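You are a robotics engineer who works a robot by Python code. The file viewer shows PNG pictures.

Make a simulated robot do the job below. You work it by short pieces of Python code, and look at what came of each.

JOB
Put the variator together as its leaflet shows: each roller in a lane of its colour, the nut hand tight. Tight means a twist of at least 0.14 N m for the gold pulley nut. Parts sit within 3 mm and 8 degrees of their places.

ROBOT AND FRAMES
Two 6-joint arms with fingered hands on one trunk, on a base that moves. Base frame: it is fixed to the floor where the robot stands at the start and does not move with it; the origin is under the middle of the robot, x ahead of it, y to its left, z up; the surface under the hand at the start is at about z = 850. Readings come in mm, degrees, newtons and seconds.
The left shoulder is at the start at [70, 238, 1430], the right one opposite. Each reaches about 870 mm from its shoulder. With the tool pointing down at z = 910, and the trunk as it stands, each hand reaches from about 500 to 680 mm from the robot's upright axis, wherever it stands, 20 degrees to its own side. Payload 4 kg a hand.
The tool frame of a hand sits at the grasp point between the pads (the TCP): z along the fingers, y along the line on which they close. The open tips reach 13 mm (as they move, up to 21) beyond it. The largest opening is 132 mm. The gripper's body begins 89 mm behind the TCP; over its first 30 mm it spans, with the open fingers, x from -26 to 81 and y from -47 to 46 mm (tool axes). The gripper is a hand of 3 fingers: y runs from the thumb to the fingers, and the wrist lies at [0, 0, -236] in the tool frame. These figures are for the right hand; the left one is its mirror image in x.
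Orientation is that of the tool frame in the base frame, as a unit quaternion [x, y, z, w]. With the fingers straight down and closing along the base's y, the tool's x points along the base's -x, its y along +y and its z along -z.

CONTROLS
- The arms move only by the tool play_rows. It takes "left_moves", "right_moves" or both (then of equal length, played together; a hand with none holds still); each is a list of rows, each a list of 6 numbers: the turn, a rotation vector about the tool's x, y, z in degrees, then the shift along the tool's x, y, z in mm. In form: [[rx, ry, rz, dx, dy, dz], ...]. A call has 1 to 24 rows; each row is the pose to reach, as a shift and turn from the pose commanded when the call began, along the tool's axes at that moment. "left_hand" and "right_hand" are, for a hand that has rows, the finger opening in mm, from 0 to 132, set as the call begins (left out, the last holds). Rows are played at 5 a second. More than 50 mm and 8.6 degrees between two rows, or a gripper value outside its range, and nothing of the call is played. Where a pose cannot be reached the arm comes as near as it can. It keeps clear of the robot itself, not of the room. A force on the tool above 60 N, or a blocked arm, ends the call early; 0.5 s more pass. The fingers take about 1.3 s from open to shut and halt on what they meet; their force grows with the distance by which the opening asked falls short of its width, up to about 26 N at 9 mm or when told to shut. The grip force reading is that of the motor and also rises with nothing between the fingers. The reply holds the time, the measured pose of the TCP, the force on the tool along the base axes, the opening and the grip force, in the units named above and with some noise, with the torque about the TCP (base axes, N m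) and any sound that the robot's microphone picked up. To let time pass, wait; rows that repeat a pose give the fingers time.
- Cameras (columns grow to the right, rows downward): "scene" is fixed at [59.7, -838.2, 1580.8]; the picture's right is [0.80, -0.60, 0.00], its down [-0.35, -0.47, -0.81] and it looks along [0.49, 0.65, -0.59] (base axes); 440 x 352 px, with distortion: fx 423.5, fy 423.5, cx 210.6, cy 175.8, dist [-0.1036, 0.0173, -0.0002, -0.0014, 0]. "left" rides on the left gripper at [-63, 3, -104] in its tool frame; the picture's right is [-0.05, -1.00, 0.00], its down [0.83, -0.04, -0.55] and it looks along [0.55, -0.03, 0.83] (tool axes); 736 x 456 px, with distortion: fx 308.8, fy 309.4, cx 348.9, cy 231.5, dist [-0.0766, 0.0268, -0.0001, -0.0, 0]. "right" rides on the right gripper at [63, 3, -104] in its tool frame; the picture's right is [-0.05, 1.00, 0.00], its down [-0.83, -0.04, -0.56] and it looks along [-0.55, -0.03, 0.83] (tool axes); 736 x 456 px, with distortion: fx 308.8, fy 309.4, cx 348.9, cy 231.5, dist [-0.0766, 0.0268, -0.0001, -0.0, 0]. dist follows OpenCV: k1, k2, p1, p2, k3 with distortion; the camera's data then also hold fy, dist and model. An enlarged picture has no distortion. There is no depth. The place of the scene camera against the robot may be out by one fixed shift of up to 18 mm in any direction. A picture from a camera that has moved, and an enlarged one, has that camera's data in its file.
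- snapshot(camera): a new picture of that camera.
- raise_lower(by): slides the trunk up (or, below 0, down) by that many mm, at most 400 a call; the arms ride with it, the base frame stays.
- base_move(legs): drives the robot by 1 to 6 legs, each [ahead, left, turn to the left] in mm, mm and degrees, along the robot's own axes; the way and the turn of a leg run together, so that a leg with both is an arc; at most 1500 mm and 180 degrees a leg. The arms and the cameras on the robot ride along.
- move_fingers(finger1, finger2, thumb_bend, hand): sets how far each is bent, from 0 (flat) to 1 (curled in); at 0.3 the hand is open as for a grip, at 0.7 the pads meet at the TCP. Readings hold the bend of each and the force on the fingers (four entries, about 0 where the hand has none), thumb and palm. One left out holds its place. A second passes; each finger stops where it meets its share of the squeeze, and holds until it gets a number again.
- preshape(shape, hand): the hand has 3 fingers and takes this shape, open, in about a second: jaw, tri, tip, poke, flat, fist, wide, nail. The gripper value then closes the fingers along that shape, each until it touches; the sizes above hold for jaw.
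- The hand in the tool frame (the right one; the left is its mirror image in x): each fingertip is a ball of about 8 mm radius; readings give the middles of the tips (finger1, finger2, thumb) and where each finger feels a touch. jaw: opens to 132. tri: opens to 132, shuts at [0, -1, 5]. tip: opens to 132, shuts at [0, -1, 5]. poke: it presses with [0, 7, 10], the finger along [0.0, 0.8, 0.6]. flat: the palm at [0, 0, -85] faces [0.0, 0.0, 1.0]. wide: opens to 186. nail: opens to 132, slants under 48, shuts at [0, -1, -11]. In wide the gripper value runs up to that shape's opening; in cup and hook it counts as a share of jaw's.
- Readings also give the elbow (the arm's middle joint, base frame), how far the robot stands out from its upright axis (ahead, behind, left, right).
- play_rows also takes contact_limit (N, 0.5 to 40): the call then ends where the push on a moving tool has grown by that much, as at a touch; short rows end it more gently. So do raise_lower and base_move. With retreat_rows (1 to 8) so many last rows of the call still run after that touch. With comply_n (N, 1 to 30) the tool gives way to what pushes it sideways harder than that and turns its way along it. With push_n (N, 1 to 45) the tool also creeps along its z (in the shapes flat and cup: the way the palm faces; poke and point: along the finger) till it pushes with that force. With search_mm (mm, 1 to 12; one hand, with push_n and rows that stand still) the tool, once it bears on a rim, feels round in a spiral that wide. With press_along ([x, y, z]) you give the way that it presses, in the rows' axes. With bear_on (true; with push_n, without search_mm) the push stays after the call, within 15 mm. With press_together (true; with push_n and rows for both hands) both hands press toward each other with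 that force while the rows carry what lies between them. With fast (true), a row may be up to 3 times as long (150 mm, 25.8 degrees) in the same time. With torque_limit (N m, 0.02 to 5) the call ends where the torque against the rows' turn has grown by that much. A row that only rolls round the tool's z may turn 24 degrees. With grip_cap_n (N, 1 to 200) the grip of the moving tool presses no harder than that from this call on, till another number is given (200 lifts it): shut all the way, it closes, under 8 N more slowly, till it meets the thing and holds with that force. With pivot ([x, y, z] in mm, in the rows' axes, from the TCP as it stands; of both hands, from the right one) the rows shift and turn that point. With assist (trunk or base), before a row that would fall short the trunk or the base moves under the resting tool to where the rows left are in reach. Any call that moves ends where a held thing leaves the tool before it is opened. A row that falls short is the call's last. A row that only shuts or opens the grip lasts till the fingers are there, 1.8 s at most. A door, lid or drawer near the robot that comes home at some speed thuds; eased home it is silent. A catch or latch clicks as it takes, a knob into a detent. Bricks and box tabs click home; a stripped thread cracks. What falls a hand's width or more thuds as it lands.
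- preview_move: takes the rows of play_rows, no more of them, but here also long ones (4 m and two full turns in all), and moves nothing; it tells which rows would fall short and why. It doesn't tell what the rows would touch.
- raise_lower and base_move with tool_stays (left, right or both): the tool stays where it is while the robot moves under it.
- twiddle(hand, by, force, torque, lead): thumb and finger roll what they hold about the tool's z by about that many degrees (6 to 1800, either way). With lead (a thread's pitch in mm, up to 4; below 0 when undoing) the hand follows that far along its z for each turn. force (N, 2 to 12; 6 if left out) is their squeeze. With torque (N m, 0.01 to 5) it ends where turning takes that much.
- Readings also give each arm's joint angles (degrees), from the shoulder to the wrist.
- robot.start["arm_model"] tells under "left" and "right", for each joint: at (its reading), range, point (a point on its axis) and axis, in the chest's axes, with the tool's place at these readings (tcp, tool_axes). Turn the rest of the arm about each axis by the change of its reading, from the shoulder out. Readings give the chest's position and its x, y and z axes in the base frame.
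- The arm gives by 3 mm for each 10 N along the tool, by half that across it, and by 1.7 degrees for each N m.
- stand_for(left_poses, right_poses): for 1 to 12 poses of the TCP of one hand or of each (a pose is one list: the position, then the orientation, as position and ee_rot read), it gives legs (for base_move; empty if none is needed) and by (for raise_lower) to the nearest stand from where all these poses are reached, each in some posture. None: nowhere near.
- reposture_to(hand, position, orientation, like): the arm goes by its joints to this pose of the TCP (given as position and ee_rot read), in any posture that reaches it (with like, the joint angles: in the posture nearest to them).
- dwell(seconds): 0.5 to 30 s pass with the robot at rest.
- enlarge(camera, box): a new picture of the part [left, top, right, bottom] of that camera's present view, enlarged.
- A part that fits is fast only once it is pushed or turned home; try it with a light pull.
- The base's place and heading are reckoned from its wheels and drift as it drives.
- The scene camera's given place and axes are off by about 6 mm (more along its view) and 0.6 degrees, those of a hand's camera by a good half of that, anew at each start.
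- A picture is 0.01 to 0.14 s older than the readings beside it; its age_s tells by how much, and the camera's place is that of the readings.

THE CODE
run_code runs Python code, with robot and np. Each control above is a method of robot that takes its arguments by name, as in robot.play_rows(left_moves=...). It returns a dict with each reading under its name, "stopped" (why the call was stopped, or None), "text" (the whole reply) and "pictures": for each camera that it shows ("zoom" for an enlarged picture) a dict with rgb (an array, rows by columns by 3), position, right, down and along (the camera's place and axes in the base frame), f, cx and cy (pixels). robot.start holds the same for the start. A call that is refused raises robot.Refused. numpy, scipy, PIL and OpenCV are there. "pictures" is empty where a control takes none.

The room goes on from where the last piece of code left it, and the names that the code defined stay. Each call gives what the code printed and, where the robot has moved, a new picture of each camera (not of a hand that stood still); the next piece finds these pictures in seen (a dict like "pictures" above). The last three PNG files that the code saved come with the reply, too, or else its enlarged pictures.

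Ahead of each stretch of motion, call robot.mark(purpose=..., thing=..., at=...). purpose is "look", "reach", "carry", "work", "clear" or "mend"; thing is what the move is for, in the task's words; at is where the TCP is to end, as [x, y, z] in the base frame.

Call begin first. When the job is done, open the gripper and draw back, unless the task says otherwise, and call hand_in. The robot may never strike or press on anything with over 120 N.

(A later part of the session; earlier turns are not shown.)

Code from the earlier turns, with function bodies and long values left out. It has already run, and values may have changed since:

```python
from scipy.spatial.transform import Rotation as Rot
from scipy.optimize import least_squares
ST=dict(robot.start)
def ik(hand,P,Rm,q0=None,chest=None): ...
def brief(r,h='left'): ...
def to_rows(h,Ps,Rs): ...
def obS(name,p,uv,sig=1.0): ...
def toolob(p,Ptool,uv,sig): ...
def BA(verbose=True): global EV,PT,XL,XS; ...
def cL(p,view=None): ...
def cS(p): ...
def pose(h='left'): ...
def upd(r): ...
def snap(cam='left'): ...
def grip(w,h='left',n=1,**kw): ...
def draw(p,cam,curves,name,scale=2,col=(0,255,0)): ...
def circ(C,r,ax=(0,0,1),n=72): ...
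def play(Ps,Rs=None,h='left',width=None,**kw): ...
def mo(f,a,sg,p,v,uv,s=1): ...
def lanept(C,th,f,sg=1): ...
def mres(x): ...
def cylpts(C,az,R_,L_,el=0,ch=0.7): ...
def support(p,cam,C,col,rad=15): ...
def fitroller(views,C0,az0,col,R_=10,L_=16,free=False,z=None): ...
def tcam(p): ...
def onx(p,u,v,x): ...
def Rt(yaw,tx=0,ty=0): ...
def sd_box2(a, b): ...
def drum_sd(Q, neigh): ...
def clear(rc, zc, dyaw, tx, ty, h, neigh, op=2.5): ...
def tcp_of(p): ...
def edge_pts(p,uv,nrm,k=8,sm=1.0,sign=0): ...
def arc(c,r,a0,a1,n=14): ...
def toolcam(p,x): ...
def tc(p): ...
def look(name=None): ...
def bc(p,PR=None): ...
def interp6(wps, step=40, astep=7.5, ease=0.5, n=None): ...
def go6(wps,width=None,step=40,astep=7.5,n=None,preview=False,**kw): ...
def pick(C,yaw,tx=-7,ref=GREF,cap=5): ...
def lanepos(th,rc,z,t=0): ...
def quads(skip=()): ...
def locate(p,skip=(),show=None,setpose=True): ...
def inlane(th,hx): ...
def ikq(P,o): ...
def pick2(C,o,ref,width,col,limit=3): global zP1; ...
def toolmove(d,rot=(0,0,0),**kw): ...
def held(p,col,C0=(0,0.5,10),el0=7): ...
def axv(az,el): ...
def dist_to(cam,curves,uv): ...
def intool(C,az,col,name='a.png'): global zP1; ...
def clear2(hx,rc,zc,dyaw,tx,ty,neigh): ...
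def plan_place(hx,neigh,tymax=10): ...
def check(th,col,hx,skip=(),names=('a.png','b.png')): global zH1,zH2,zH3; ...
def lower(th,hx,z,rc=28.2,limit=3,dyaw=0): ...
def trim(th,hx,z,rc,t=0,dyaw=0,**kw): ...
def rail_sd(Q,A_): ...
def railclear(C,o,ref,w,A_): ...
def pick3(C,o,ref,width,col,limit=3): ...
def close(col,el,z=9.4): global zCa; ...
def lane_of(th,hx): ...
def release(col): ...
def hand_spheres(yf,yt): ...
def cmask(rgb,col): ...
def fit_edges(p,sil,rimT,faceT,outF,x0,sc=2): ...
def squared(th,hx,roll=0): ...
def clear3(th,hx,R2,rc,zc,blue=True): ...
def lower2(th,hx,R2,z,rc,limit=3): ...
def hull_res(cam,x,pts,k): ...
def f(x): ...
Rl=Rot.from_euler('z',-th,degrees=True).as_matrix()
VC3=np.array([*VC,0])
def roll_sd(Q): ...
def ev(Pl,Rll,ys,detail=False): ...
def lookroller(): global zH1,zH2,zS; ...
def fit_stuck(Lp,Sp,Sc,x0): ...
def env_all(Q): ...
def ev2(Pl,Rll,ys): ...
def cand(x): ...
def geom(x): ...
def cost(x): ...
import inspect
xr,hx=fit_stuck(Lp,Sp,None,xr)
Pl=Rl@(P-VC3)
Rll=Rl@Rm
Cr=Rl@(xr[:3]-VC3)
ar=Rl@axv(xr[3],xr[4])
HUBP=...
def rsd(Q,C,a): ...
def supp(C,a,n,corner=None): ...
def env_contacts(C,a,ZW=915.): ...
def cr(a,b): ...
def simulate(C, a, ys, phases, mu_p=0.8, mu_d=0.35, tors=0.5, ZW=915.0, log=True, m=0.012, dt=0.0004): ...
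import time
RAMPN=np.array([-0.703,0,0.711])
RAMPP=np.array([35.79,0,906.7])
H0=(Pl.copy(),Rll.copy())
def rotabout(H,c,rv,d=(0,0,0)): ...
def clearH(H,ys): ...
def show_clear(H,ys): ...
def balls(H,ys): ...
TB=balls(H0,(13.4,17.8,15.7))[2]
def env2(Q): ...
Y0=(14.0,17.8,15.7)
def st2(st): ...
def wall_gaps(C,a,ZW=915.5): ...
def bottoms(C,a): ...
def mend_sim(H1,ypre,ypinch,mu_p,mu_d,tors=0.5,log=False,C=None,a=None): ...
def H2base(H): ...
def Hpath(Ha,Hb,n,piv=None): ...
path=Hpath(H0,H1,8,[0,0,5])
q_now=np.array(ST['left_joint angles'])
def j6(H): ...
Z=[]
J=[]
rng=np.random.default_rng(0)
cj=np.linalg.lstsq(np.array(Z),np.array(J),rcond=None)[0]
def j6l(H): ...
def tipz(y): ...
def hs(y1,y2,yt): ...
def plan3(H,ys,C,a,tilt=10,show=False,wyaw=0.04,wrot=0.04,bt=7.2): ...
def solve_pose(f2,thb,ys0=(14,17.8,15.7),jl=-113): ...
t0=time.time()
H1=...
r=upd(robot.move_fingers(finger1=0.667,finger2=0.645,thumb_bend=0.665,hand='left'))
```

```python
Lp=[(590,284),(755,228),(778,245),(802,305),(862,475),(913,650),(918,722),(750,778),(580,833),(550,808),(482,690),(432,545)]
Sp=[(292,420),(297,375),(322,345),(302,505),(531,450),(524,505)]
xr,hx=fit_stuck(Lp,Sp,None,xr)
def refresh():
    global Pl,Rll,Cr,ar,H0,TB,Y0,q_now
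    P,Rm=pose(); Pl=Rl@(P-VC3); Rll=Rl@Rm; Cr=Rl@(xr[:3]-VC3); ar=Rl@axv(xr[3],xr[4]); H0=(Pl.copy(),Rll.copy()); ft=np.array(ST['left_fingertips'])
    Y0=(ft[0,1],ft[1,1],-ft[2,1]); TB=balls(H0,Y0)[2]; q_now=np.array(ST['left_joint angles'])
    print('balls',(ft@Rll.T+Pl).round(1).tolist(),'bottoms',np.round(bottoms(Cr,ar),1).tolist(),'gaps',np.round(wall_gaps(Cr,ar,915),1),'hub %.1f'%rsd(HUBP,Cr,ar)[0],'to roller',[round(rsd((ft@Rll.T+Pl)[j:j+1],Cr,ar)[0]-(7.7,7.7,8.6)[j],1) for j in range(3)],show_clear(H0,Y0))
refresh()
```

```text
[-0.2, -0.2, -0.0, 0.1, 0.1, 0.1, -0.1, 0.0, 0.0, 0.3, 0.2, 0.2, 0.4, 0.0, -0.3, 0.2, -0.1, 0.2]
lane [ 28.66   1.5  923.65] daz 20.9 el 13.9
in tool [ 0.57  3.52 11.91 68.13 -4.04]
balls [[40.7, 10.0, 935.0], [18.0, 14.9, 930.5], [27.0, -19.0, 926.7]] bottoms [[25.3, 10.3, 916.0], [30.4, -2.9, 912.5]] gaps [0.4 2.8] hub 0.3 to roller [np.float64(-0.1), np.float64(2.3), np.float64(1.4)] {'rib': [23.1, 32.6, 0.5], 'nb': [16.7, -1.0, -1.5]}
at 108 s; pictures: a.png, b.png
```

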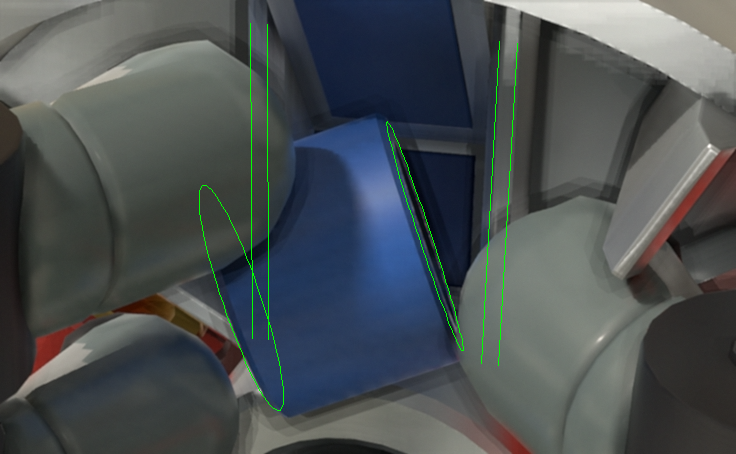

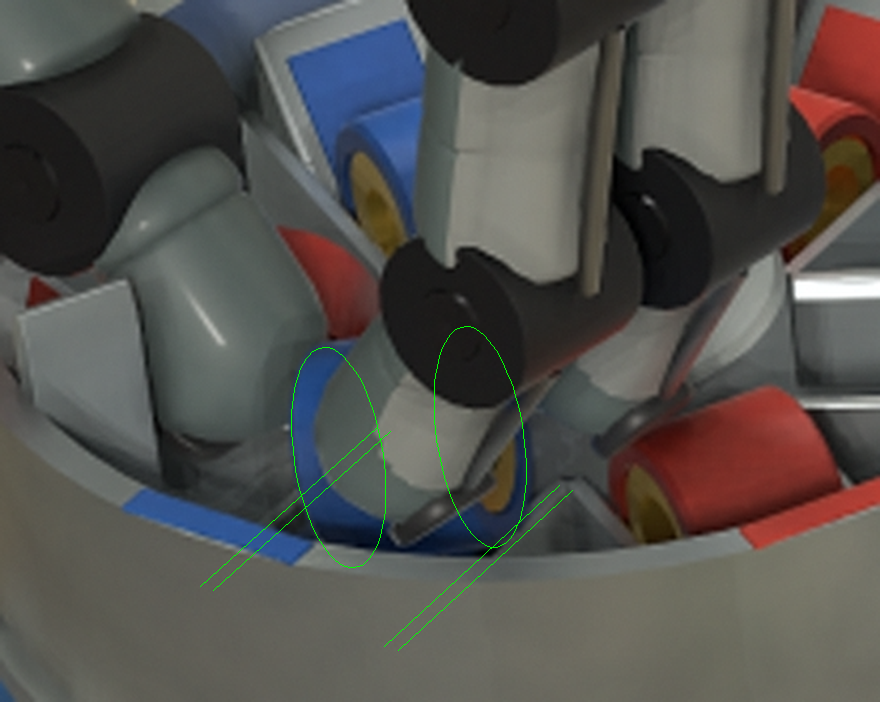

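```python
def opt_path(Ha,Hb,ys,fr):
    out=[]; rv_=Rot.from_matrix(Hb[1]@Ha[1].T).as_rotvec(); Ba=balls(Ha,ys); Bb=balls(Hb,ys)
    for s in fr:
        if s>=1: out.append(Hb); continue
        Bt=Ba+(Bb-Ba)*s
        def f(x):
            H=rotabout(Ha,Ba[2],x[3:6],x[:3]); B=balls(H,ys); c=clearH(H,ys)
            pen=np.concatenate([np.minimum(v-(-0.8 if k=='nb' else 0.4),0) for k,v in c.items()])
            return np.r_[((B-Bt)*np.array([.5,1,1])[:,None]).ravel(),pen*4]
        x=least_squares(f,np.r_[0,0,0.5,np.degrees(rv_)*s]).x; out.append(rotabout(Ha,Ba[2],x[3:6],x[:3]))
    return out
x,H1=solve_pose(np.array((28,16,925.5)),np.array((28,-17.6,928.5)),ys0=Y0,jl=-112.5); print(x,j6(H1))
path=opt_path(H0,H1,Y0,[.1,.3,.5,.7,.9,1])
for H in path: print(balls(H,Y0).round(1).tolist(),show_clear(H,Y0))
def mend_sim2(path,ypinch,mu_p,mu_d,tors=1.0,log=False):
    ph=[(0.05,H0,None,None)]+[(0.2,H,None,None) for H in path]+[(0.2,path[-1],None,None),(0.5,path[-1],ypinch,(1,3,3))]
    r=simulate(Cr,ar,Y0,ph,mu_p,mu_d,tors,ZW=915.5,log=False); C2,a2=st2(r[-1]); ys=(ypinch[0],ypinch[1]+0.5,ypinch[2]+0.3)
    x,H2=plan3(path[-1],ys,C2,a2,show=log)
    r=simulate(Cr,ar,Y0,ph+[(0.7,H2,None,None),(0.6,H2,(ypinch[0],20,18),(1,3,3))],mu_p,mu_d,tors,ZW=915.5,log=False)
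    print(mu_p,mu_d,[np.round(v,1).tolist() for v in r[-4:]])
for mu_p,mu_d in ((0.5,0.3),(0.8,0.5),(1.2,0.3),(1.2,0.6),(1.0,1.0)): mend_sim2(path,(5,14,13.5),mu_p,mu_d)
Pb=[H2base(H) for H in path]
print(robot.preview_move(left_moves=to_rows('left',[p for p,r in Pb],[r for p,r in Pb]))['text'])
```

```text
[  0.67   0.62   0.97  -4.95 -16.54 -15.81] -112.6774984743578
[[41.4, 10.6, 934.3], [18.1, 15.3, 931.3], [27.4, -18.7, 927.5]] {'rib': [23.4, 32.7, 0.3], 'nb': [17.2, -0.9, -0.9]}
[[42.8, 8.8, 936.8], [20.7, 15.5, 930.4], [27.6, -19.2, 927.8]] {'rim': [1.6, 18.9, 9.3], 'rib': [22.0, 31.7, 0.2], 'nb': [20.1, -1.1, -0.9]}
[[44.4, 8.5, 935.7], [22.4, 16.2, 930.3], [27.5, -18.7, 927.6]] {'rim': [0.4, 16.9, 9.6], 'rib': [22.0, 31.7, 0.3], 'nb': [21.1, -0.9, -0.9]}
[[45.2, 7.6, 937.7], [24.9, 16.6, 928.7], [27.6, -18.7, 928.0]] {'rim': [0.4, 14.8, 10.4], 'rib': [21.3, 31.2, 0.4], 'nb': [22.9, -0.9, -0.8]}
[[46.0, 7.5, 937.5], [26.4, 17.1, 927.5], [27.7, -18.4, 927.9]] {'rim': [0.4, 13.2, 10.5], 'rib': [21.5, 31.2, 0.4], 'nb': [23.4, -0.4, -0.8]}
[[46.7, 7.1, 937.2], [27.4, 17.1, 927.2], [27.9, -18.4, 927.6]] {'rim': [0.2, 12.3, 10.3], 'rib': [21.3, 30.9, 0.2], 'nb': [24.0, 0.2, -0.9]}
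0.5 0.3 [[31.3, 1.2, 922.2, -6.5, 31.6], [31.0, 1.5, 922.6, 4.1, 27.3], [27.9, -1.5, 916.4, 1.8, 15.9], [28.6, 0.1, 914.9, 3.2, 0.0]]
0.8 0.5 [[31.3, 0.8, 922.1, -6.7, 28.4], [31.1, 1.4, 922.7, -0.8, 26.3], [27.6, -1.9, 921.4, -3.6, 11.9], [29.0, 1.4, 915.0, 1.1, 1.2]]
1.2 0.3 [[35.1, -0.2, 921.6, -28.2, 26.2], [34.8, -0.6, 922.0, -25.2, 25.1], [32.2, -0.3, 923.3, -21.8, 6.0], [30.3, -1.5, 918.6, -1.1, 46.5]]
1.2 0.6 [[32.8, 0.1, 921.4, -19.8, 29.3], [32.8, 0.6, 922.0, -12.4, 29.4], [28.7, -1.2, 923.0, -14.7, 8.8], [28.7, 0.0, 914.9, -1.8, 0.1]]
1.0 1.0 [[33.0, 0.0, 921.2, -19.5, 30.9], [32.9, 0.4, 921.7, -11.8, 31.4], [29.1, -0.9, 922.9, -15.8, 7.0], [27.9, -0.5, 914.9, -1.8, -0.0]]
every row is in reach
left fingertips at the last pose, as now bent (base frame): [[432.0, -33.0, 939.0], [453.0, -34.0, 928.0], [437.0, -2.0, 929.0]]
at 108 s; pictures: scene
```

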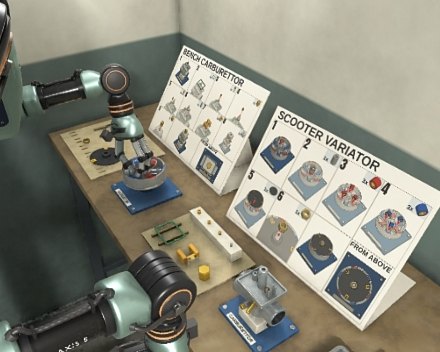

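```python
def mend_sim3(ypre,path,ypinch,mu_p,mu_d,tors=1.0,log=False):
    ph=[(0.05,H0,None,None),(0.2,H0,ypre,(1,1.5,1.5))]+[(0.2,H,None,None) for H in path]+[(0.2,path[-1],None,None),(0.5,path[-1],ypinch,(1,3,3))]
    r=simulate(Cr,ar,Y0,ph,mu_p,mu_d,tors,ZW=915.5,log=False); C2,a2=st2(r[-1]); ys=(ypinch[0],ypinch[1]+0.5,ypinch[2]+0.3)
    x,H2=plan3(path[-1],ys,C2,a2,show=log)
    r=simulate(Cr,ar,Y0,ph+[(0.7,H2,None,None),(0.6,H2,(ypinch[0],20,18),(1,3,3))],mu_p,mu_d,tors,ZW=915.5,log=False)
    print(mu_p,mu_d,[np.round(v,1).tolist() for v in r[-4:]])
for ypre,f2,thb in (((14.9,16.3,14.7),(28,16,925.5),(28,-17.2,928.5)),((14.9,15.8,14.3),(28,15.8,925.5),(28,-16.8,928.5))):
    x,H1=solve_pose(np.array(f2),np.array(thb),ys0=ypre,jl=-112.5); print(x)
    path=opt_path(H0,H1,ypre,[.25,.5,.75,1])
    for H in path: print(balls(H,ypre).round(1).tolist(),show_clear(H,ypre))
    for mu_p,mu_d in ((0.5,0.3),(0.8,0.5),(1.2,0.3),(1.2,0.6),(1.0,1.0)): mend_sim3(ypre,path,(5,14,13.5),mu_p,mu_d)
```

```text
[  1.14   1.01   0.93  -4.96 -16.66 -15.6 ]
[[42.8, 9.0, 935.7], [20.2, 14.1, 929.9], [27.5, -18.1, 927.5]] {'rim': [1.7, 20.0, 9.7], 'rib': [22.1, 30.6, 0.6], 'nb': [19.6, -0.8, -0.8]}
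[[44.2, 8.5, 935.7], [22.0, 14.6, 929.6], [27.8, -17.9, 927.5]] {'rim': [0.4, 18.2, 10.1], 'rib': [22.0, 30.3, 0.4], 'nb': [20.9, -0.8, -0.6]}
[[45.3, 8.0, 937.5], [24.7, 15.5, 928.1], [28.1, -17.4, 927.8]] {'rim': [0.4, 15.6, 10.6], 'rib': [21.8, 30.2, 0.4], 'nb': [22.7, -0.7, -0.5]}
[[47.1, 7.6, 937.2], [27.1, 16.0, 927.3], [28.5, -17.0, 928.0]] {'rim': [0.2, 13.1, 10.4], 'rib': [21.9, 29.9, 0.2], 'nb': [24.1, 0.5, 0.0]}
0.5 0.3 [[31.5, 1.9, 923.1, 6.8, 22.3], [31.3, 1.5, 923.3, 11.5, 18.6], [30.0, -2.1, 920.2, 2.6, 7.6], [29.3, 0.7, 914.9, -3.0, 0.1]]
0.8 0.5 [[30.9, 2.0, 923.1, 9.8, 22.6], [30.9, 1.8, 923.3, 14.1, 19.7], [29.0, -2.2, 921.6, 4.4, 13.4], [29.4, 0.9, 914.9, -1.0, 0.1]]
1.2 0.3 [[32.9, 1.6, 923.1, 1.3, 21.6], [32.4, 1.3, 923.2, 5.7, 18.8], [29.7, -2.1, 921.5, 3.2, 13.5], [29.4, -0.4, 914.9, -0.8, -0.0]]
1.2 0.6 [[31.0, 1.9, 923.1, 13.3, 21.4], [30.9, 2.0, 923.4, 17.2, 19.4], [28.8, -2.2, 921.7, 4.8, 12.4], [29.8, 1.0, 915.0, 0.8, 1.1]]
1.0 1.0 [[31.3, 1.9, 923.0, 24.9, 20.1], [31.2, 1.9, 923.2, 28.1, 18.8], [28.8, -1.9, 921.5, 5.8, 11.6], [28.1, -0.5, 914.9, 0.7, 0.0]]
[  1.12   1.     1.24  -5.3  -16.27 -15.56]
[[42.7, 9.6, 934.1], [19.4, 13.3, 930.6], [27.7, -17.7, 927.6]] {'rim': [1.8, 21.0, 9.2], 'rib': [22.7, 30.3, 0.4], 'nb': [18.6, -0.8, -0.3]}
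[[44.2, 8.7, 935.7], [21.8, 14.2, 929.4], [27.8, -17.4, 927.8]] {'rim': [0.4, 18.5, 10.4], 'rib': [22.1, 30.0, 0.6], 'nb': [20.8, -0.8, -0.3]}
[[45.4, 8.1, 937.6], [24.5, 15.0, 928.3], [28.3, -17.0, 928.1]] {'rim': [0.4, 16.0, 10.6], 'rib': [21.9, 29.8, 0.4], 'nb': [22.7, -0.4, -0.0]}
[[47.2, 7.6, 937.2], [26.9, 15.5, 927.5], [28.5, -16.7, 928.4]] {'rim': [0.2, 13.5, 10.5], 'rib': [21.9, 29.5, 0.3], 'nb': [24.1, 0.7, 0.5]}
0.5 0.3 [[33.2, 1.7, 923.5, 7.6, 16.7], [32.8, 1.4, 923.6, 10.8, 14.7], [31.6, -2.0, 921.6, 4.5, 10.8], [29.9, -1.4, 914.9, 0.8, -0.0]]
0.8 0.5 [[31.1, 1.7, 923.0, 5.1, 20.7], [31.1, 1.5, 923.2, 10.0, 19.0], [28.9, -2.2, 921.6, 4.1, 12.5], [29.6, 0.3, 914.9, -2.5, 0.0]]
1.2 0.3 [[34.7, 1.4, 923.6, 3.8, 15.4], [34.3, 1.1, 923.7, 6.9, 13.8], [32.8, -1.8, 922.0, 4.4, 11.2], [28.5, -1.4, 914.9, -0.8, -0.0]]
1.2 0.6 [[31.3, 2.0, 923.0, 9.9, 21.6], [31.2, 1.9, 923.1, 14.3, 20.7], [29.3, -2.2, 921.4, 4.6, 12.4], [29.1, 0.6, 914.9, 0.4, -0.0]]
1.0 1.0 [[31.5, 2.0, 923.0, 20.2, 20.7], [31.4, 1.9, 923.1, 24.2, 19.7], [28.9, -2.0, 921.5, 4.6, 12.5], [28.2, -0.2, 914.9, -6.2, -0.0]]
at 108 s; pictures: none, as the robot has not moved
```

```python
r=upd(robot.move_fingers(finger2=0.662,thumb_bend=0.676,hand='left')); brief(r)
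print(ST['left_bend'],ST['left_fingertips'],ST['left_finger forces'],ST.get('left_touch'))
lookroller(); refresh()
```

```text
t 109.5 stop None P [442.5 -14.3 935.4] yaw -156.4 z [-0.024, -0.273, -0.962] F [-0.6, 0.2, -0.2] T [0.0, -0.01, -0.02] w 16.9 gf 0.5 q [-15.7, 16.9, 0.0, 113.5, 31.8, -93.0, -47.9]
[0.66, 0.66, 0.66] [[-12.2, 14.9, 4.6], [11.6, 15.1, 5.0], [0.1, -15.2, 2.4]] [0.8, 0.1, 0.0, 0.0, 0.3, 0.0] [[-4.9, 12.9, 7.3], None, None]
locate n 94 med mm 0.134 corr [-0.25, 0.2, -1.5, 0.44, -0.11, 0.15]
balls [[40.8, 9.7, 934.4], [17.3, 11.6, 931.1], [27.3, -19.2, 927.9]] bottoms [[25.3, 10.3, 916.0], [30.4, -2.9, 912.5]] gaps [0.4 2.8] hub 0.3 to roller [np.float64(-0.4), np.float64(-0.4), np.float64(1.6)] {'hub': [19.2, 0.8, 7.6], 'rib': [22.8, 29.9, 0.4], 'nb': [16.8, 0.6, -1.5]}
at 110 s; pictures: scene, a.png, b.png
```

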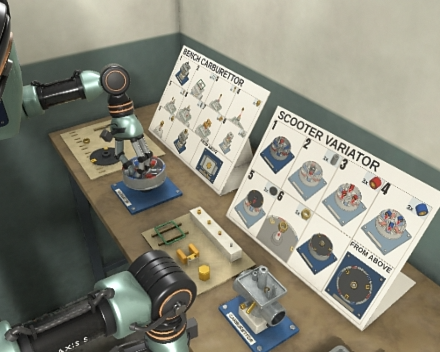

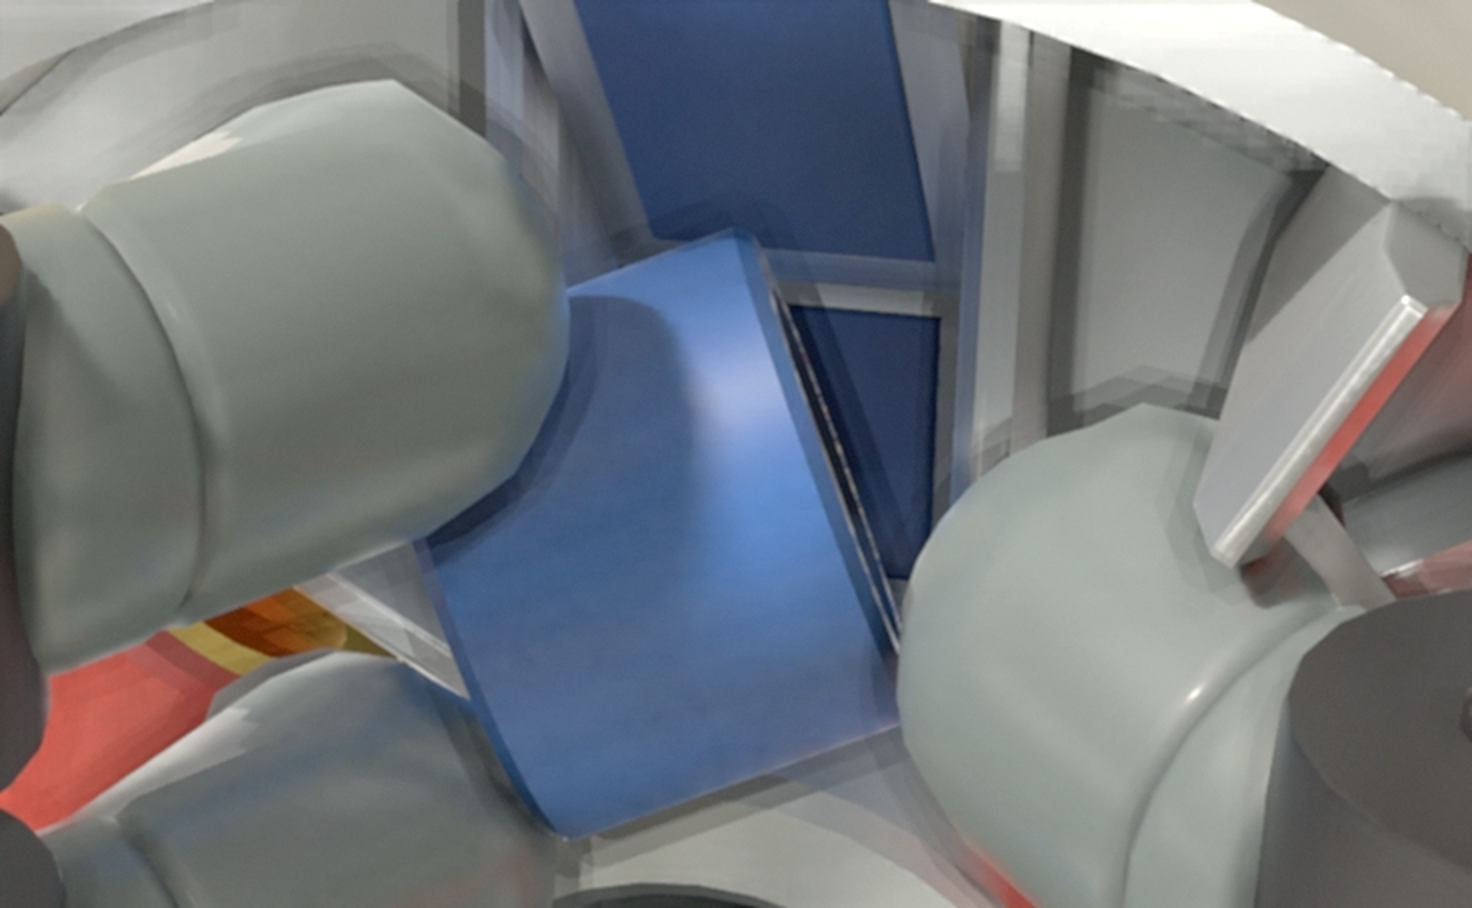

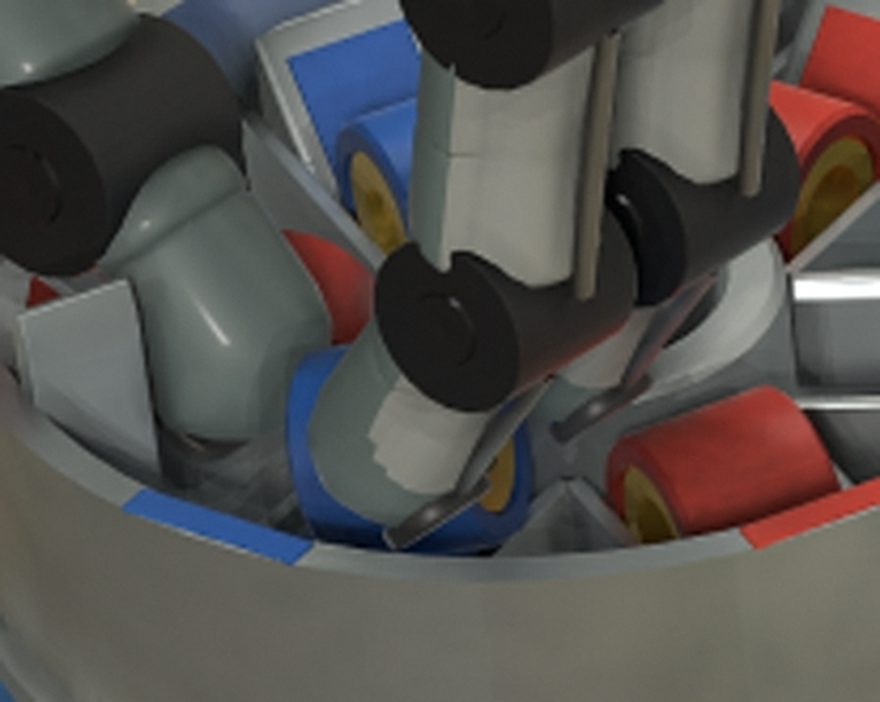

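```python
Lp=[(570,292),(735,230),(757,247),(783,305),(843,475),(897,650),(899,727),(740,780),(568,838),(535,812),(470,695),(415,545)]
Sp=[(288,420),(293,378),(318,350),(299,505),(529,450),(522,505)]
xr,hx=fit_stuck(Lp,Sp,None,xr)
def tipz(y): return 4.9+(y-15)*0.33
def thz(y): return 2.4+(y-15.2)*0.33
def balls(H,ys): return np.array([[-12.2,ys[0],tipz(ys[0])],[11.6,ys[1],tipz(ys[1])],[0.2,-ys[2],thz(ys[2])]])@H[1].T+H[0]
def hs(y1,y2,yt):
    S_=[]
    for x_,y in ((-12.2,y1),(11.6,y2)):
        ang=np.radians(32-(y-14)*0.55); z=tipz(y)
        for s in np.linspace(0,1,8): S_.append((x_,y+24.7*np.sin(ang)*s,z-24.7*np.cos(ang)*s,7.7+0.8*s))
        for dx in (-3.9,0,3.9): S_.append((x_+dx,y-0.3+(y-14)*.08,z+7.7,1.3))
    return np.vstack([S_,hand_spheres(0,yt)[22:]+[0,0,thz(yt)-4,0]])
src=inspect.getsource(simulate).replace('4.1+(ys[2]-15.7)*.2','thz(ys[2])'); exec(src)
refresh()
x,H1=solve_pose(np.array((28.5,16,925.5)),np.array((28,-16.8,928.5)),ys0=Y0,jl=-112.5); print(x)
path=opt_path(H0,H1,Y0,[.25,.5,.75,1])
for H in path: print(balls(H,Y0).round(1).tolist(),show_clear(H,Y0))
for mu_p,mu_d in ((0.5,0.3),(0.8,0.5),(1.2,0.3),(1.2,0.6),(1.0,1.0)): mend_sim3(Y0,path,(5,13.5,14),mu_p,mu_d)
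```

```text
[0.0, -0.1, 0.1, 0.0, 0.1, 0.2, -0.1, 0.0, 0.0, 0.2, 0.1, 0.0, 0.3, 0.0, 0.0, 0.0, -0.0, 0.4]
lane [ 28.96   1.55 923.93] daz 21.4 el 15.6
in tool [ 0.31  4.09 11.22 67.92 -5.81]
balls [[40.8, 9.7, 934.4], [17.3, 11.6, 931.1], [27.3, -19.2, 927.9]] bottoms [[25.4, 10.5, 916.5], [30.6, -2.6, 912.6]] gaps [0.8 3. ] hub 0.6 to roller [np.float64(-0.8), np.float64(-0.2), np.float64(1.4)] {'hub': [19.4, 1.0, 8.2], 'rib': [22.6, 29.8, 0.5], 'nb': [17.0, 1.3, -1.3]}
[  0.93   2.43  -0.51  -3.67 -18.52 -15.58]
[[42.6, 9.4, 935.1], [19.6, 12.7, 930.0], [27.6, -18.7, 927.9]] {'rim': [1.9, 21.2, 9.3], 'rib': [22.4, 29.7, 0.4], 'nb': [19.0, -0.8, -0.8]}
[[43.9, 8.9, 935.7], [21.6, 13.6, 929.1], [27.6, -18.2, 927.7]] {'rim': [0.4, 19.1, 10.2], 'rib': [22.2, 29.6, 0.5], 'nb': [20.5, -0.8, -0.8]}
[[45.0, 8.6, 937.5], [24.2, 14.8, 927.8], [28.0, -17.5, 927.6]] {'rim': [0.4, 16.4, 10.7], 'rib': [22.2, 29.7, 0.5], 'nb': [22.3, -0.8, -0.8]}
[[46.6, 8.3, 937.1], [26.5, 15.6, 926.7], [28.1, -16.8, 927.4]] {'rim': [0.2, 13.9, 11.0], 'rib': [22.4, 29.8, 0.8], 'nb': [23.3, -0.1, -0.7]}
0.5 0.3 [[32.8, 2.3, 922.8, 17.6, 27.2], [32.8, 2.4, 923.1, 21.6, 24.3], [29.0, -1.5, 916.5, 1.9, 16.1], [27.8, 0.4, 914.9, 1.3, 0.0]]
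0.8 0.5 [[31.2, 2.0, 922.3, 17.4, 30.5], [31.1, 1.9, 922.5, 21.8, 29.2], [27.8, -2.5, 922.7, 4.4, 15.8], [29.4, 0.5, 914.9, 0.4, 0.0]]
1.2 0.3 [[32.8, 2.3, 922.7, 19.6, 28.0], [32.7, 2.4, 923.0, 23.9, 25.3], [28.3, -2.4, 922.0, 4.0, 14.5], [29.4, 0.4, 914.9, -2.1, 0.1]]
1.2 0.6 [[31.1, 1.9, 922.2, 18.9, 29.8], [31.0, 1.8, 922.4, 23.3, 28.5], [27.7, -2.3, 922.3, -3.8, 16.0], [29.4, 1.4, 915.0, -1.9, 0.8]]
1.0 1.0 [[30.5, 1.4, 922.3, 28.5, 22.7], [30.4, 1.1, 922.3, 31.8, 22.5], [29.8, 0.4, 922.8, 37.0, 15.8], [31.9, -0.8, 920.0, 16.5, 39.4]]
at 110 s; pictures: a.png, b.png
```

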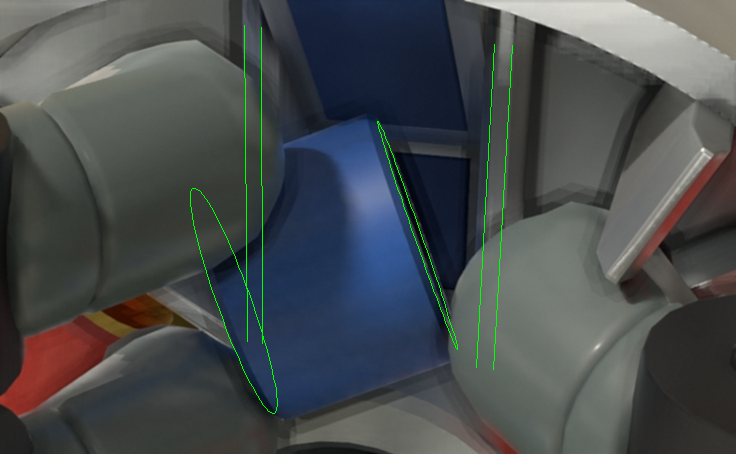

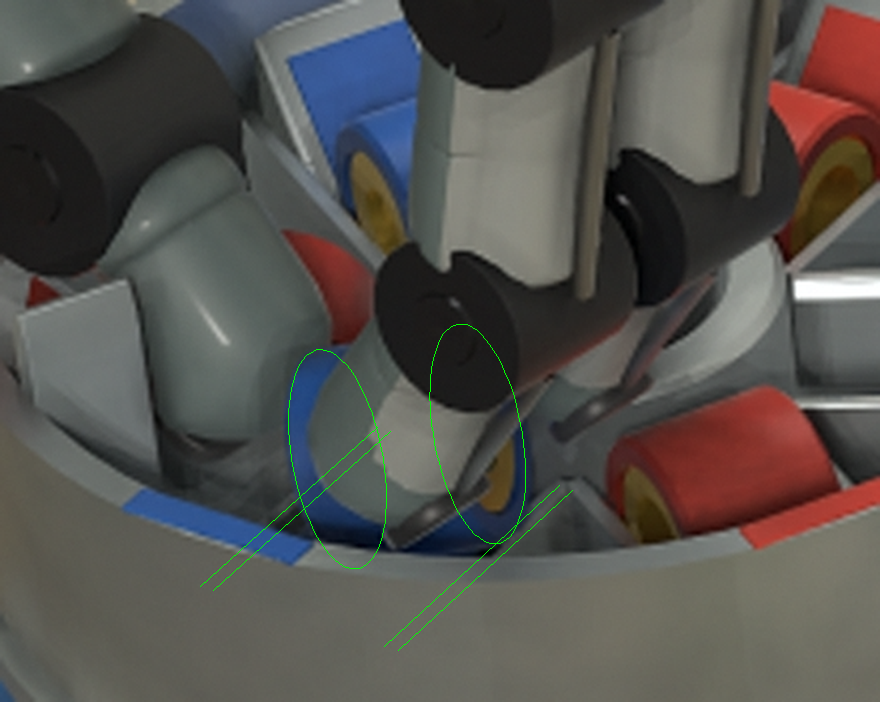

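```python
import os; print(os.cpu_count())
def pose_from(f2,thb,ys,jl=-113.5,x0=None):
    def f(x):
        H=rotabout(H0,TB,x[3:6],x[:3]); B=balls(H,ys); c=clearH(H,ys)
        pen=np.concatenate([np.minimum(v-(-1.0 if k=='nb' else 0.2),0) for k,v in c.items()])
        return np.r_[(B[1]-f2),(B[2]-thb),pen*6,(x[3:6]-x0[3:6])*0.03,min(j6l(H)-jl,0)*2]
    x=least_squares(f,x0,max_nfev=25).x; return rotabout(H0,TB,x[3:6],x[:3])
def make_path(p):
    B0=balls(H0,Y0); out=[]
    for s in (.25,.5,.75,1):
        b=4*s*(1-s)
        f2=B0[1]+(p[:3]-B0[1])*s+b*np.array([0,p[6],p[7]]); tb=B0[2]+(p[3:6]-B0[2])*s+b*np.array([p[8],p[6],p[9]])
        out.append(pose_from(f2,tb,Y0,x0=np.r_[0,0,0,-5*s,-15*s,-16*s]))
    return out
def score(p,mus=((0.7,0.4),(1.2,0.5),(1.0,0.9)),show=False):
    path=make_path(p); tot=0; rs=[]
    for mu_p,mu_d in mus:
        r=simulate(Cr-[0,0,0.4],ar,Y0,[(0.03,H0,None,None)]+[(0.12,H,None,None) for H in path]+[(0.1,path[-1],None,None)],mu_p,mu_d,1.0,ZW=915.5,log=False,dt=5e-4)[-1]
        C,a=st2(r); b=bottoms(C,a)[0]; tot+=(r[3]/8)**2+(max(r[4]-10,0)/7)**2+max(b[1]-8,0)**2/3; rs.append(np.round(r,1).tolist())
    if show: print(np.round(p,1).tolist(),round(tot,1),balls(path[-1],Y0).round(1).tolist(),rs)
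    return tot
t0=time.time()
for p in ([28,15,926,27,-17.3,929.5,0,0,0,0],[28,14,926,26,-18,930.5,0,0,0,0],[28,14.5,926,26,-17.5,930,-1,0,0,1],[28,13,926,25,-18.5,931,0,0,0,1],[29,14.5,926,24.5,-16.5,930,0,0,0,0]):
    score(np.array(p,float),show=True)
print(time.time()-t0)
```

```text
2
[28.0, 15.0, 926.0, 27.0, -17.3, 929.5, 0.0, 0.0, 0.0, 0.0] 47.5 [[47.2, 6.6, 937.3], [27.2, 15.0, 927.6], [26.9, -17.4, 928.6]] [[31.5, 1.3, 922.3, 8.3, 28.2], [31.6, 1.3, 922.3, 17.3, 28.8], [31.2, 1.1, 922.3, 24.0, 25.5]]
[28.0, 14.0, 926.0, 26.0, -18.0, 930.5, 0.0, 0.0, 0.0, 0.0] 93.9 [[47.4, 5.7, 937.5], [27.3, 14.2, 928.1], [26.7, -18.2, 929.4]] [[30.5, -1.4, 918.6, -0.6, 47.8], [30.4, -1.4, 918.6, -0.2, 47.7], [31.3, -0.8, 919.4, 11.7, 45.5]]
[28.0, 14.5, 926.0, 26.0, -17.5, 930.0, -1.0, 0.0, 0.0, 1.0] 94.9 [[47.3, 6.1, 937.5], [27.3, 14.7, 927.9], [26.7, -17.7, 928.9]] [[30.3, -1.4, 918.6, -0.8, 47.2], [30.6, -1.2, 918.7, 2.0, 48.6], [31.2, -0.8, 919.4, 11.0, 45.7]]
[28.0, 13.0, 926.0, 25.0, -18.5, 931.0, 0.0, 0.0, 0.0, 1.0] 96.1 [[47.3, 4.6, 937.6], [27.2, 13.5, 928.6], [26.0, -18.9, 929.9]] [[30.2, -1.4, 918.6, -1.1, 47.3], [30.5, -1.1, 918.7, 1.9, 49.4], [31.3, -0.8, 919.4, 11.3, 45.3]]
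[29.0, 14.5, 926.0, 24.5, -16.5, 930.0, 0.0, 0.0, 0.0, 0.0] 56.9 [[47.4, 5.8, 937.5], [27.7, 15.4, 928.3], [25.8, -17.0, 928.9]] [[31.1, 1.6, 922.5, 3.8, 28.0], [31.6, 1.4, 922.3, 1.3, 30.7], [30.0, -1.5, 918.7, 2.3, 45.1]]
25.63441276550293
at 110 s; pictures: none, as the robot has not moved
```

```python
def make_path(p):
    B0=balls(H0,Y0); out=[rotabout(H0,TB,(0,0,0),(p[10],p[11],p[12]))]; B1=balls(out[0],Y0)
    for s in (.25,.5,.75,1):
        b=4*s*(1-s)
        f2=B1[1]+(p[:3]-B1[1])*s+b*np.array([0,p[6],p[7]]); tb=B1[2]+(p[3:6]-B1[2])*s+b*np.array([p[8],p[6],p[9]])
        out.append(pose_from(f2,tb,Y0,x0=np.r_[0,0,0,-5*s,-15*s,-16*s]))
    return out
t0=time.time()
for p in ([28,16,926,28,-16.5,928.5,0,0,0,0,0,1.5,0],[28,16.5,926,28,-16,928.5,0,0,0,0,0,2,0],[28,17,926,28,-15.5,928.5,0,0,0,0,0,2.5,0],[28,16.5,926,28.5,-16,927,0,0,0,-1,0.5,2,-0.7],[28,16.5,926,27,-16,928.5,0.5,0,0,-1,0,2,0],[29,17,926,26.5,-15.5,928,0,0,0,-1,0,2.5,-0.5]):
    score(np.array(p,float),show=True)
print(time.time()-t0)
```

```text
[28.0, 16.0, 926.0, 28.0, -16.5, 928.5, 0.0, 0.0, 0.0, 0.0, 0.0, 1.5, 0.0] 48.2 [[46.8, 8.1, 937.2], [26.8, 15.8, 926.9], [27.6, -16.6, 927.9]] [[32.5, 2.2, 923.0, 12.8, 24.8], [32.1, 2.4, 922.7, 16.7, 28.3], [31.8, 2.1, 922.9, 21.3, 21.9]]
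[28.0, 16.5, 926.0, 28.0, -16.0, 928.5, 0.0, 0.0, 0.0, 0.0, 0.0, 2.0, 0.0] 54.1 [[46.9, 8.8, 937.2], [26.6, 16.3, 927.2], [27.6, -16.1, 928.6]] [[31.6, 2.8, 923.2, 13.8, 25.5], [31.8, 3.0, 923.1, 20.0, 25.9], [31.6, 2.6, 923.2, 25.6, 20.0]]
[28.0, 17.0, 926.0, 28.0, -15.5, 928.5, 0.0, 0.0, 0.0, 0.0, 0.0, 2.5, 0.0] 57.7 [[46.8, 9.3, 937.2], [26.6, 16.8, 927.2], [27.6, -15.6, 928.6]] [[31.9, 3.2, 923.4, 14.3, 24.6], [31.9, 3.4, 923.3, 18.0, 26.0], [31.6, 3.0, 923.4, 26.3, 20.0]]
[28.0, 16.5, 926.0, 28.5, -16.0, 927.0, 0.0, 0.0, 0.0, -1.0, 0.5, 2.0, -0.7] 62.9 [[46.8, 8.6, 938.3], [27.6, 16.5, 926.7], [28.8, -16.0, 926.6]] [[33.4, 3.1, 923.2, 18.6, 25.7], [33.0, 3.0, 922.8, 14.6, 31.2], [32.4, 2.6, 922.9, 22.9, 24.3]]
[28.0, 16.5, 926.0, 27.0, -16.0, 928.5, 0.5, 0.0, 0.0, -1.0, 0.0, 2.0, 0.0] 53.8 [[46.9, 7.9, 937.2], [27.0, 16.4, 927.2], [26.8, -16.1, 927.8]] [[32.8, 2.9, 923.4, 15.9, 22.6], [32.1, 3.0, 923.1, 17.5, 27.6], [31.4, 2.5, 923.1, 25.1, 21.4]]
[29.0, 17.0, 926.0, 26.5, -15.5, 928.0, 0.0, 0.0, 0.0, -1.0, 0.0, 2.5, -0.5] 53.2 [[46.9, 8.3, 937.3], [26.8, 16.3, 927.5], [27.3, -16.2, 928.2]] [[32.5, 2.8, 923.4, 14.3, 24.5], [32.2, 2.9, 923.3, 14.6, 26.3], [31.4, 2.6, 923.3, 28.2, 19.3]]
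38.10378861427307
at 110 s; pictures: none, as the robot has not moved
```

```python
src2=src.replace('2.,mu_p,j','KF,mu_p,j').replace('f=-kk*s-0.002*vt','kt=max(kk,2.); f=-kt*s-0.002*vt').replace('s=-f/kk','s=-f/kt'); exec(src2); KF=0.9
def make_path2(p,ys):
    B0=balls(H0,ys); out=[]
    for s in (.25,.5,.75,1):
        f2=B0[1]+(p[:3]-B0[1])*s; tb=B0[2]+(p[3:6]-B0[2])*s
        out.append(pose_from(f2,tb,ys,x0=np.r_[0,0,0,-5*s,-15*s,-16*s]))
    return out
def score2(args):
    p,ypre=args; p=np.array(p,float); yk=(ypre[0],max(ypre[1],14.6),max(ypre[2],14.0)); path=make_path2(p,yk); rs=[]
    for mu_p,mu_d in ((0.7,0.4),(1.2,0.5),(1.0,0.9)):
        r=simulate(Cr-[0,0,0.4],ar,Y0,[(0.03,H0,None,None),(0.2,H0,ypre,(1,1.5,1.5))]+[(0.2,H,None,None) for H in path]+[(0.1,path[-1],None,None)],mu_p,mu_d,0.7,ZW=915.5,log=False,dt=5e-4)[-1]
        rs.append(np.round(r,1).tolist()+[round(float(bottoms(*st2(r))[0][1]),1)])
    return (p.tolist(),ypre,balls(path[-1],yk).round(1).tolist(),rs)
t0=time.time()
for ypre in ((14.9,15.1,14.0),(14.9,15.1,13.2),(14.9,14.4,12.8)):
    for p in ([28,15,926,28,-16.5,928.5],[28,12.5,926,27,-18,930]):
        print(*score2((p,ypre)))
print(time.time()-t0)
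```

```text
[28.0, 15.0, 926.0, 28.0, -16.5, 928.5] (14.9, 15.1, 14.0) [[46.9, 6.9, 937.1], [27.0, 14.8, 926.8], [27.7, -16.5, 928.2]] [[31.1, 1.3, 922.3, 6.7, 26.8, 12.1], [33.3, 0.7, 920.9, 36.8, 40.0, 10.1], [33.7, 0.8, 921.3, 40.6, 34.0, 9.5]]
[28.0, 12.5, 926.0, 27.0, -18.0, 930.0] (14.9, 15.1, 14.0) [[47.3, 5.1, 937.4], [27.2, 12.9, 927.5], [27.8, -18.4, 929.4]] [[33.7, -0.3, 922.4, 7.9, 20.6, 9.9], [33.3, 0.3, 921.2, 33.7, 31.7, 9.7], [33.7, 0.4, 921.6, 36.5, 27.7, 9.2]]
[28.0, 15.0, 926.0, 28.0, -16.5, 928.5] (14.9, 15.1, 13.2) [[46.9, 6.9, 937.1], [27.0, 14.8, 926.8], [27.7, -16.5, 928.2]] [[31.2, 1.5, 922.5, 7.2, 25.4, 12.2], [33.3, 0.7, 920.9, 36.8, 40.0, 10.1], [33.7, 0.8, 921.3, 40.6, 34.0, 9.5]]
[28.0, 12.5, 926.0, 27.0, -18.0, 930.0] (14.9, 15.1, 13.2) [[47.3, 5.1, 937.4], [27.2, 12.9, 927.5], [27.8, -18.4, 929.4]] [[34.7, -0.2, 923.1, 10.1, 11.9, 8.8], [33.3, 0.3, 921.2, 33.7, 31.7, 9.7], [33.7, 0.4, 921.6, 36.5, 27.7, 9.2]]
[28.0, 15.0, 926.0, 28.0, -16.5, 928.5] (14.9, 14.4, 12.8) [[47.1, 7.1, 937.2], [26.8, 14.6, 927.2], [27.7, -16.3, 928.7]] [[31.2, 1.6, 922.7, 6.9, 23.3, 12.0], [33.3, 0.7, 920.9, 36.9, 40.0, 10.1], [33.7, 0.8, 921.2, 40.7, 34.7, 9.5]]
[28.0, 12.5, 926.0, 27.0, -18.0, 930.0] (14.9, 14.4, 12.8) [[47.4, 5.4, 937.4], [26.9, 12.7, 927.6], [27.9, -18.2, 929.4]] [[35.9, 0.1, 924.1, 12.6, 8.1, 8.5], [33.3, 0.5, 921.2, 32.8, 34.8, 10.2], [33.5, 0.4, 921.4, 35.5, 29.5, 9.5]]
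45.17137789726257
at 110 s; pictures: none, as the robot has not moved
```

```python
def Hball(b):
    R_=np.array([[-1,0,0],[0,1,0],[0,0,-1.]]); return (np.array(b,float)-R_@np.array([11.6,15,tipz(15)]),R_)
t0=time.time()
for st in ([30.4,-1.4,918.4,0,47.5],[33.3,0.7,920.9,36.8,40.0]):
  for way in (((30,19,924),(30,11,922.5)),((30,14,929),(30,11.5,921.5))):
    for mu_p,mu_d in ((0.6,0.3),(1.2,0.5),(1.0,0.9)):
        C_,a_=st2(st); ys=(60,15,60)
        r=simulate(C_,a_,ys,[(0.15,Hball(way[0]),None,None),(0.7,Hball(way[1]),None,None),(0.4,Hball(np.array(way[1])+[0,3,6]),None,None)],mu_p,mu_d,0.7,ZW=915.5,log=False,dt=5e-4)
        print(way,mu_p,mu_d,[np.round(v,1).tolist() for v in r])
print(time.time()-t0)
```

```text
((30, 19, 924), (30, 11, 922.5)) 0.6 0.3 [[30.2, -1.4, 918.6, 1.0, 47.5], [29.8, -1.8, 916.6, -0.3, 18.7], [29.7, 0.5, 915.7, -0.5, 7.5]]
((30, 19, 924), (30, 11, 922.5)) 1.2 0.5 [[30.3, -1.4, 918.6, 0.6, 47.1], [30.4, -3.7, 920.2, 0.6, 40.6], [28.0, 0.5, 915.6, -5.0, 6.0]]
((30, 19, 924), (30, 11, 922.5)) 1.0 0.9 [[30.4, -1.4, 918.6, 0.1, 47.7], [30.4, -2.2, 918.9, 0.2, 51.6], [30.4, -2.4, 920.4, -0.2, 62.1]]
((30, 14, 929), (30, 11.5, 921.5)) 0.6 0.3 [[30.2, -1.4, 918.6, 1.0, 47.5], [30.3, -2.2, 918.1, 0.6, 25.1], [28.4, 0.6, 915.5, -4.8, 5.4]]
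((30, 14, 929), (30, 11.5, 921.5)) 1.2 0.5 [[30.3, -1.4, 918.6, 0.6, 47.1], [30.3, -1.7, 918.4, 1.1, 42.0], [30.4, -1.9, 918.7, -0.2, 43.1]]
((30, 14, 929), (30, 11.5, 921.5)) 1.0 0.9 [[30.4, -1.4, 918.6, 0.1, 47.7], [30.3, -1.3, 918.3, 1.2, 45.7], [30.4, -1.4, 918.5, -0.1, 47.6]]
((30, 19, 924), (30, 11, 922.5)) 0.6 0.3 [[33.3, 0.7, 920.9, 36.6, 40.1], [29.6, -1.7, 916.7, -0.8, 19.4], [29.6, 0.5, 915.7, -0.7, 7.5]]
((30, 19, 924), (30, 11, 922.5)) 1.2 0.5 [[33.3, 0.7, 920.9, 36.7, 40.1], [33.1, -0.7, 921.2, 39.9, 45.7], [30.6, -1.6, 918.7, -1.7, 44.8]]
((30, 19, 924), (30, 11, 922.5)) 1.0 0.9 [[33.3, 0.7, 920.9, 36.7, 40.1], [33.5, -0.5, 920.9, 36.5, 44.6], [34.5, -0.8, 921.8, 33.6, 54.3]]
((30, 14, 929), (30, 11.5, 921.5)) 0.6 0.3 [[33.3, 0.6, 920.9, 35.9, 40.0], [30.6, -2.2, 918.3, 1.1, 25.1], [28.1, 0.5, 915.5, -5.5, 4.9]]
((30, 14, 929), (30, 11.5, 921.5)) 1.2 0.5 [[33.3, 0.7, 920.9, 36.7, 40.1], [32.6, 0.7, 920.4, 37.6, 31.6], [32.8, -0.0, 920.9, 27.9, 34.6]]
((30, 14, 929), (30, 11.5, 921.5)) 1.0 0.9 [[33.3, 0.7, 920.9, 36.7, 40.1], [32.7, 0.8, 920.5, 38.3, 33.3], [33.7, 0.9, 921.3, 34.0, 36.7]]
32.24568271636963
at 110 s; pictures: none, as the robot has not moved
```

```python
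def pose_fromB(f1,thb,ys,x0):
    def f(x):
        H=rotabout(H0,TB,x[3:6],x[:3]); B=balls(H,ys); c=clearH(H,ys); S_=hs(*ys); Q=S_[:,:3]@H[1].T+H[0]; sh=np.hypot(Q[:,0],Q[:,1])-6-S_[:,3]
        pen=np.concatenate([np.minimum(v-(-1.0 if k=='nb' else 0.3),0) for k,v in c.items()])
        return np.r_[(B[0]-f1),(B[2]-thb),pen*6,min(sh.min()-0.5,0)*6,(x[3:6]-x0[3:6])*0.03]
    x=least_squares(f,x0,max_nfev=30).x; return rotabout(H0,TB,x[3:6],x[:3]),x
def pathB(p,ys,show=False):
    B0=balls(H0,ys); out=[]
    for s in (.25,.5,.75,1):
        b=4*s*(1-s); f1=B0[0]+(p[:3]-B0[0])*s+b*np.array([0.5,1,1]); tb=B0[2]+(p[3:6]-B0[2])*s
        H,x=pose_fromB(f1,tb,ys,np.r_[0,0,0,-12*s,12*s,6*s]); out.append(H)
        if show: print(x.round(1).tolist(),balls(H,ys).round(1).tolist(),show_clear(H,ys))
    return out
MUS=((0.5,0.25),(0.8,0.4),(1.2,0.3),(1.2,0.6),(1.0,0.9))
t0=time.time()
for ypre,p in (((19,17.3,14.2),[33.5,18.5,926.5,25.5,-16,928.5]),):
    path=pathB(np.array(p),ypre,True)
    for mu_p,mu_d in MUS:
        r=simulate(Cr-[0,0,0.4],ar,Y0,[(0.03,H0,None,None),(0.3,H0,ypre,(1,1.5,1.5))]+[(0.2,H,None,None) for H in path]+[(0.1,path[-1],None,None),(0.5,path[-1],(12,17.3,14.2),(4,4,4)),(0.6,path[-1],(19,17.3,17),(4,4,4))],mu_p,mu_d,0.7,ZW=915.5,log=False,dt=5e-4)
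        print(mu_p,mu_d,[np.round(r[i],1).tolist() for i in (1,-3,-2,-1)])
print(time.time()-t0)
```

```text
[0.4, 0.4, 0.3, -2.8, -0.3, 1.7] [[40.5, 15.1, 932.5], [16.8, 14.1, 929.7], [27.5, -17.9, 928.7]] {'hub': [19.8, 1.0, 8.0], 'rim': [1.8, 22.2, 9.5], 'rib': [27.9, 32.2, 0.4], 'nb': [13.9, -1.1, -0.1]}
[-0.8, 1.7, 0.1, -3.1, 3.6, 4.5] [[38.0, 17.0, 931.2], [14.3, 14.8, 930.0], [26.3, -16.6, 928.5]] {'hub': [17.8, 0.3, 6.4], 'sleeve': [22.3, 1.5, 10.8], 'rib': [29.6, 34.2, 1.1], 'nb': [10.6, -1.0, -0.6]}
[-1.5, 1.9, 0.1, -4.1, 10.7, 7.6] [[35.8, 17.9, 929.2], [12.2, 14.5, 930.9], [25.6, -16.3, 928.5]] {'hub': [15.6, 0.3, 5.7], 'sleeve': [20.4, 0.5, 10.1], 'rib': [30.5, 35.1, 0.3], 'nb': [7.7, -0.6, -1.0]}
[-2.7, 2.7, 0.9, -7.4, 15.6, 8.2] [[34.1, 18.7, 927.0], [10.9, 15.2, 930.9], [24.5, -15.6, 929.3]] {'hub': [14.0, 0.3, 4.9], 'sleeve': [19.2, 0.3, 8.8], 'rib': [31.4, 36.4, 0.3], 'nb': [5.3, -0.3, -1.0]}
0.5 0.25 [[30.8, 0.9, 922.3, -27.1, 24.5], [29.7, 3.0, 923.1, -38.1, 33.2], [29.9, 0.8, 921.8, -39.4, 27.0], [29.6, -1.3, 918.6, -0.7, 48.5]]
0.8 0.4 [[31.1, 0.7, 922.2, -23.0, 26.0], [29.9, 2.2, 922.5, -44.1, 28.7], [29.9, 0.6, 922.2, -46.4, 26.9], [30.0, 0.5, 921.4, -37.1, 31.2]]
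1.2 0.3 [[31.5, 0.8, 922.2, -32.7, 24.9], [30.0, 2.6, 922.7, -39.4, 34.8], [30.5, -0.7, 923.6, -47.8, 36.3], [29.4, -1.3, 918.6, -0.6, 48.5]]
1.2 0.6 [[34.2, 1.4, 921.6, 58.3, 32.4], [31.5, 1.2, 921.7, 66.8, 17.3], [32.2, -0.2, 922.9, 63.5, 18.1], [31.5, 1.1, 921.7, 66.7, 17.4]]
1.0 0.9 [[34.2, 1.1, 921.3, 74.5, 17.8], [34.0, 1.1, 921.2, 74.9, 16.1], [34.5, -0.2, 922.5, 73.5, 16.3], [34.0, 1.0, 921.3, 74.7, 15.9]]
22.35989499092102
at 110 s; pictures: none, as the robot has not moved
```

```python
import multiprocessing as mp
def make_path3(p):
    ys=(Y0[0],Y0[1]-p[14],Y0[2]-p[13]); yk=(ys[0],ys[1],ys[2])
    B0=balls(H0,yk); out=[pose_from(B0[1]+p[10:13],B0[2]+p[10:13],yk,x0=np.zeros(6))]; B1=balls(out[0],yk)
    for s in (.33,.67,1):
        b=4*s*(1-s)
        f2=B1[1]+(p[:3]-B1[1])*s+b*np.array([0,p[6],p[7]]); tb=B1[2]+(p[3:6]-B1[2])*s+b*np.array([p[8],p[6],p[9]])
        out.append(pose_from(f2,tb,yk,x0=np.r_[0,0,0,-5*s,-15*s,-16*s]))
    return ys,out
def score3(p,mus=((0.6,0.3),(1.2,0.35),(1.2,0.6),(1.0,0.9))):
    ys,path=make_path3(p); tot=0; rs=[]
    for mu_p,mu_d in mus:
        r=simulate(Cr-[0,0,0.3],ar,Y0,[(0.02,H0,None,None),(0.12,H0,ys,(1,1.5,1.5))]+[(0.15,H,None,None) for H in path]+[(0.08,path[-1],None,None)],mu_p,mu_d,0.7,ZW=915.5,log=False,dt=6e-4)[-1]
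        C,a=st2(r); b=bottoms(C,a)[0]
        tot+=0 if (b[1]<8.8 and b[2]<915) else np.log1p((r[3]/10)**2+(max(r[4]-12,0)/7)**2+max(b[1]-9,0)**2/5); rs.append(np.round(r,1).tolist())
    return tot,rs
mean=np.array([28,15,926.5,27.5,-16.7,928.5,0,0,0,0,0,0.7,0,0.8,0.]); sig=np.array([1,1,1,1,1,1,.7,.7,.7,.7,.5,.7,.5,.6,.5])
hist=[]; rng=np.random.default_rng(1); t0=time.time()
def evolve(n,lam=16):
    global mean,sig
    with mp.get_context('fork').Pool(2) as pool:
        for g in range(n):
            X=mean+sig*rng.standard_normal((lam,len(mean))); X[0]=mean; R_=pool.map(score3,list(X)); o=np.argsort([v[0] for v in R_]); hist.extend(zip([v[0] for v in R_],X,[v[1] for v in R_]))
            w=np.log(5.5)-np.log(np.arange(1,6)); w/=w.sum(); print(g,'mean %.1f best %.1f'%(R_[0][0],R_[o[0]][0]),R_[o[0]][1],round(time.time()-t0)); mean=w@X[o[:5]]; sig*=0.92
try:
    evolve(4)
except Exception as e: print('err',e)
print(mean.round(1))
```

```text
err Can't pickle <function score3 at 0x7f70f2e56840>: attribute lookup score3 on __main__ failed
[ 28.   15.  926.5  27.5 -16.7 928.5   0.    0.    0.    0.    0.    0.7   0.    0.8   0. ]
at 110 s; pictures: none, as the robot has not moved
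```

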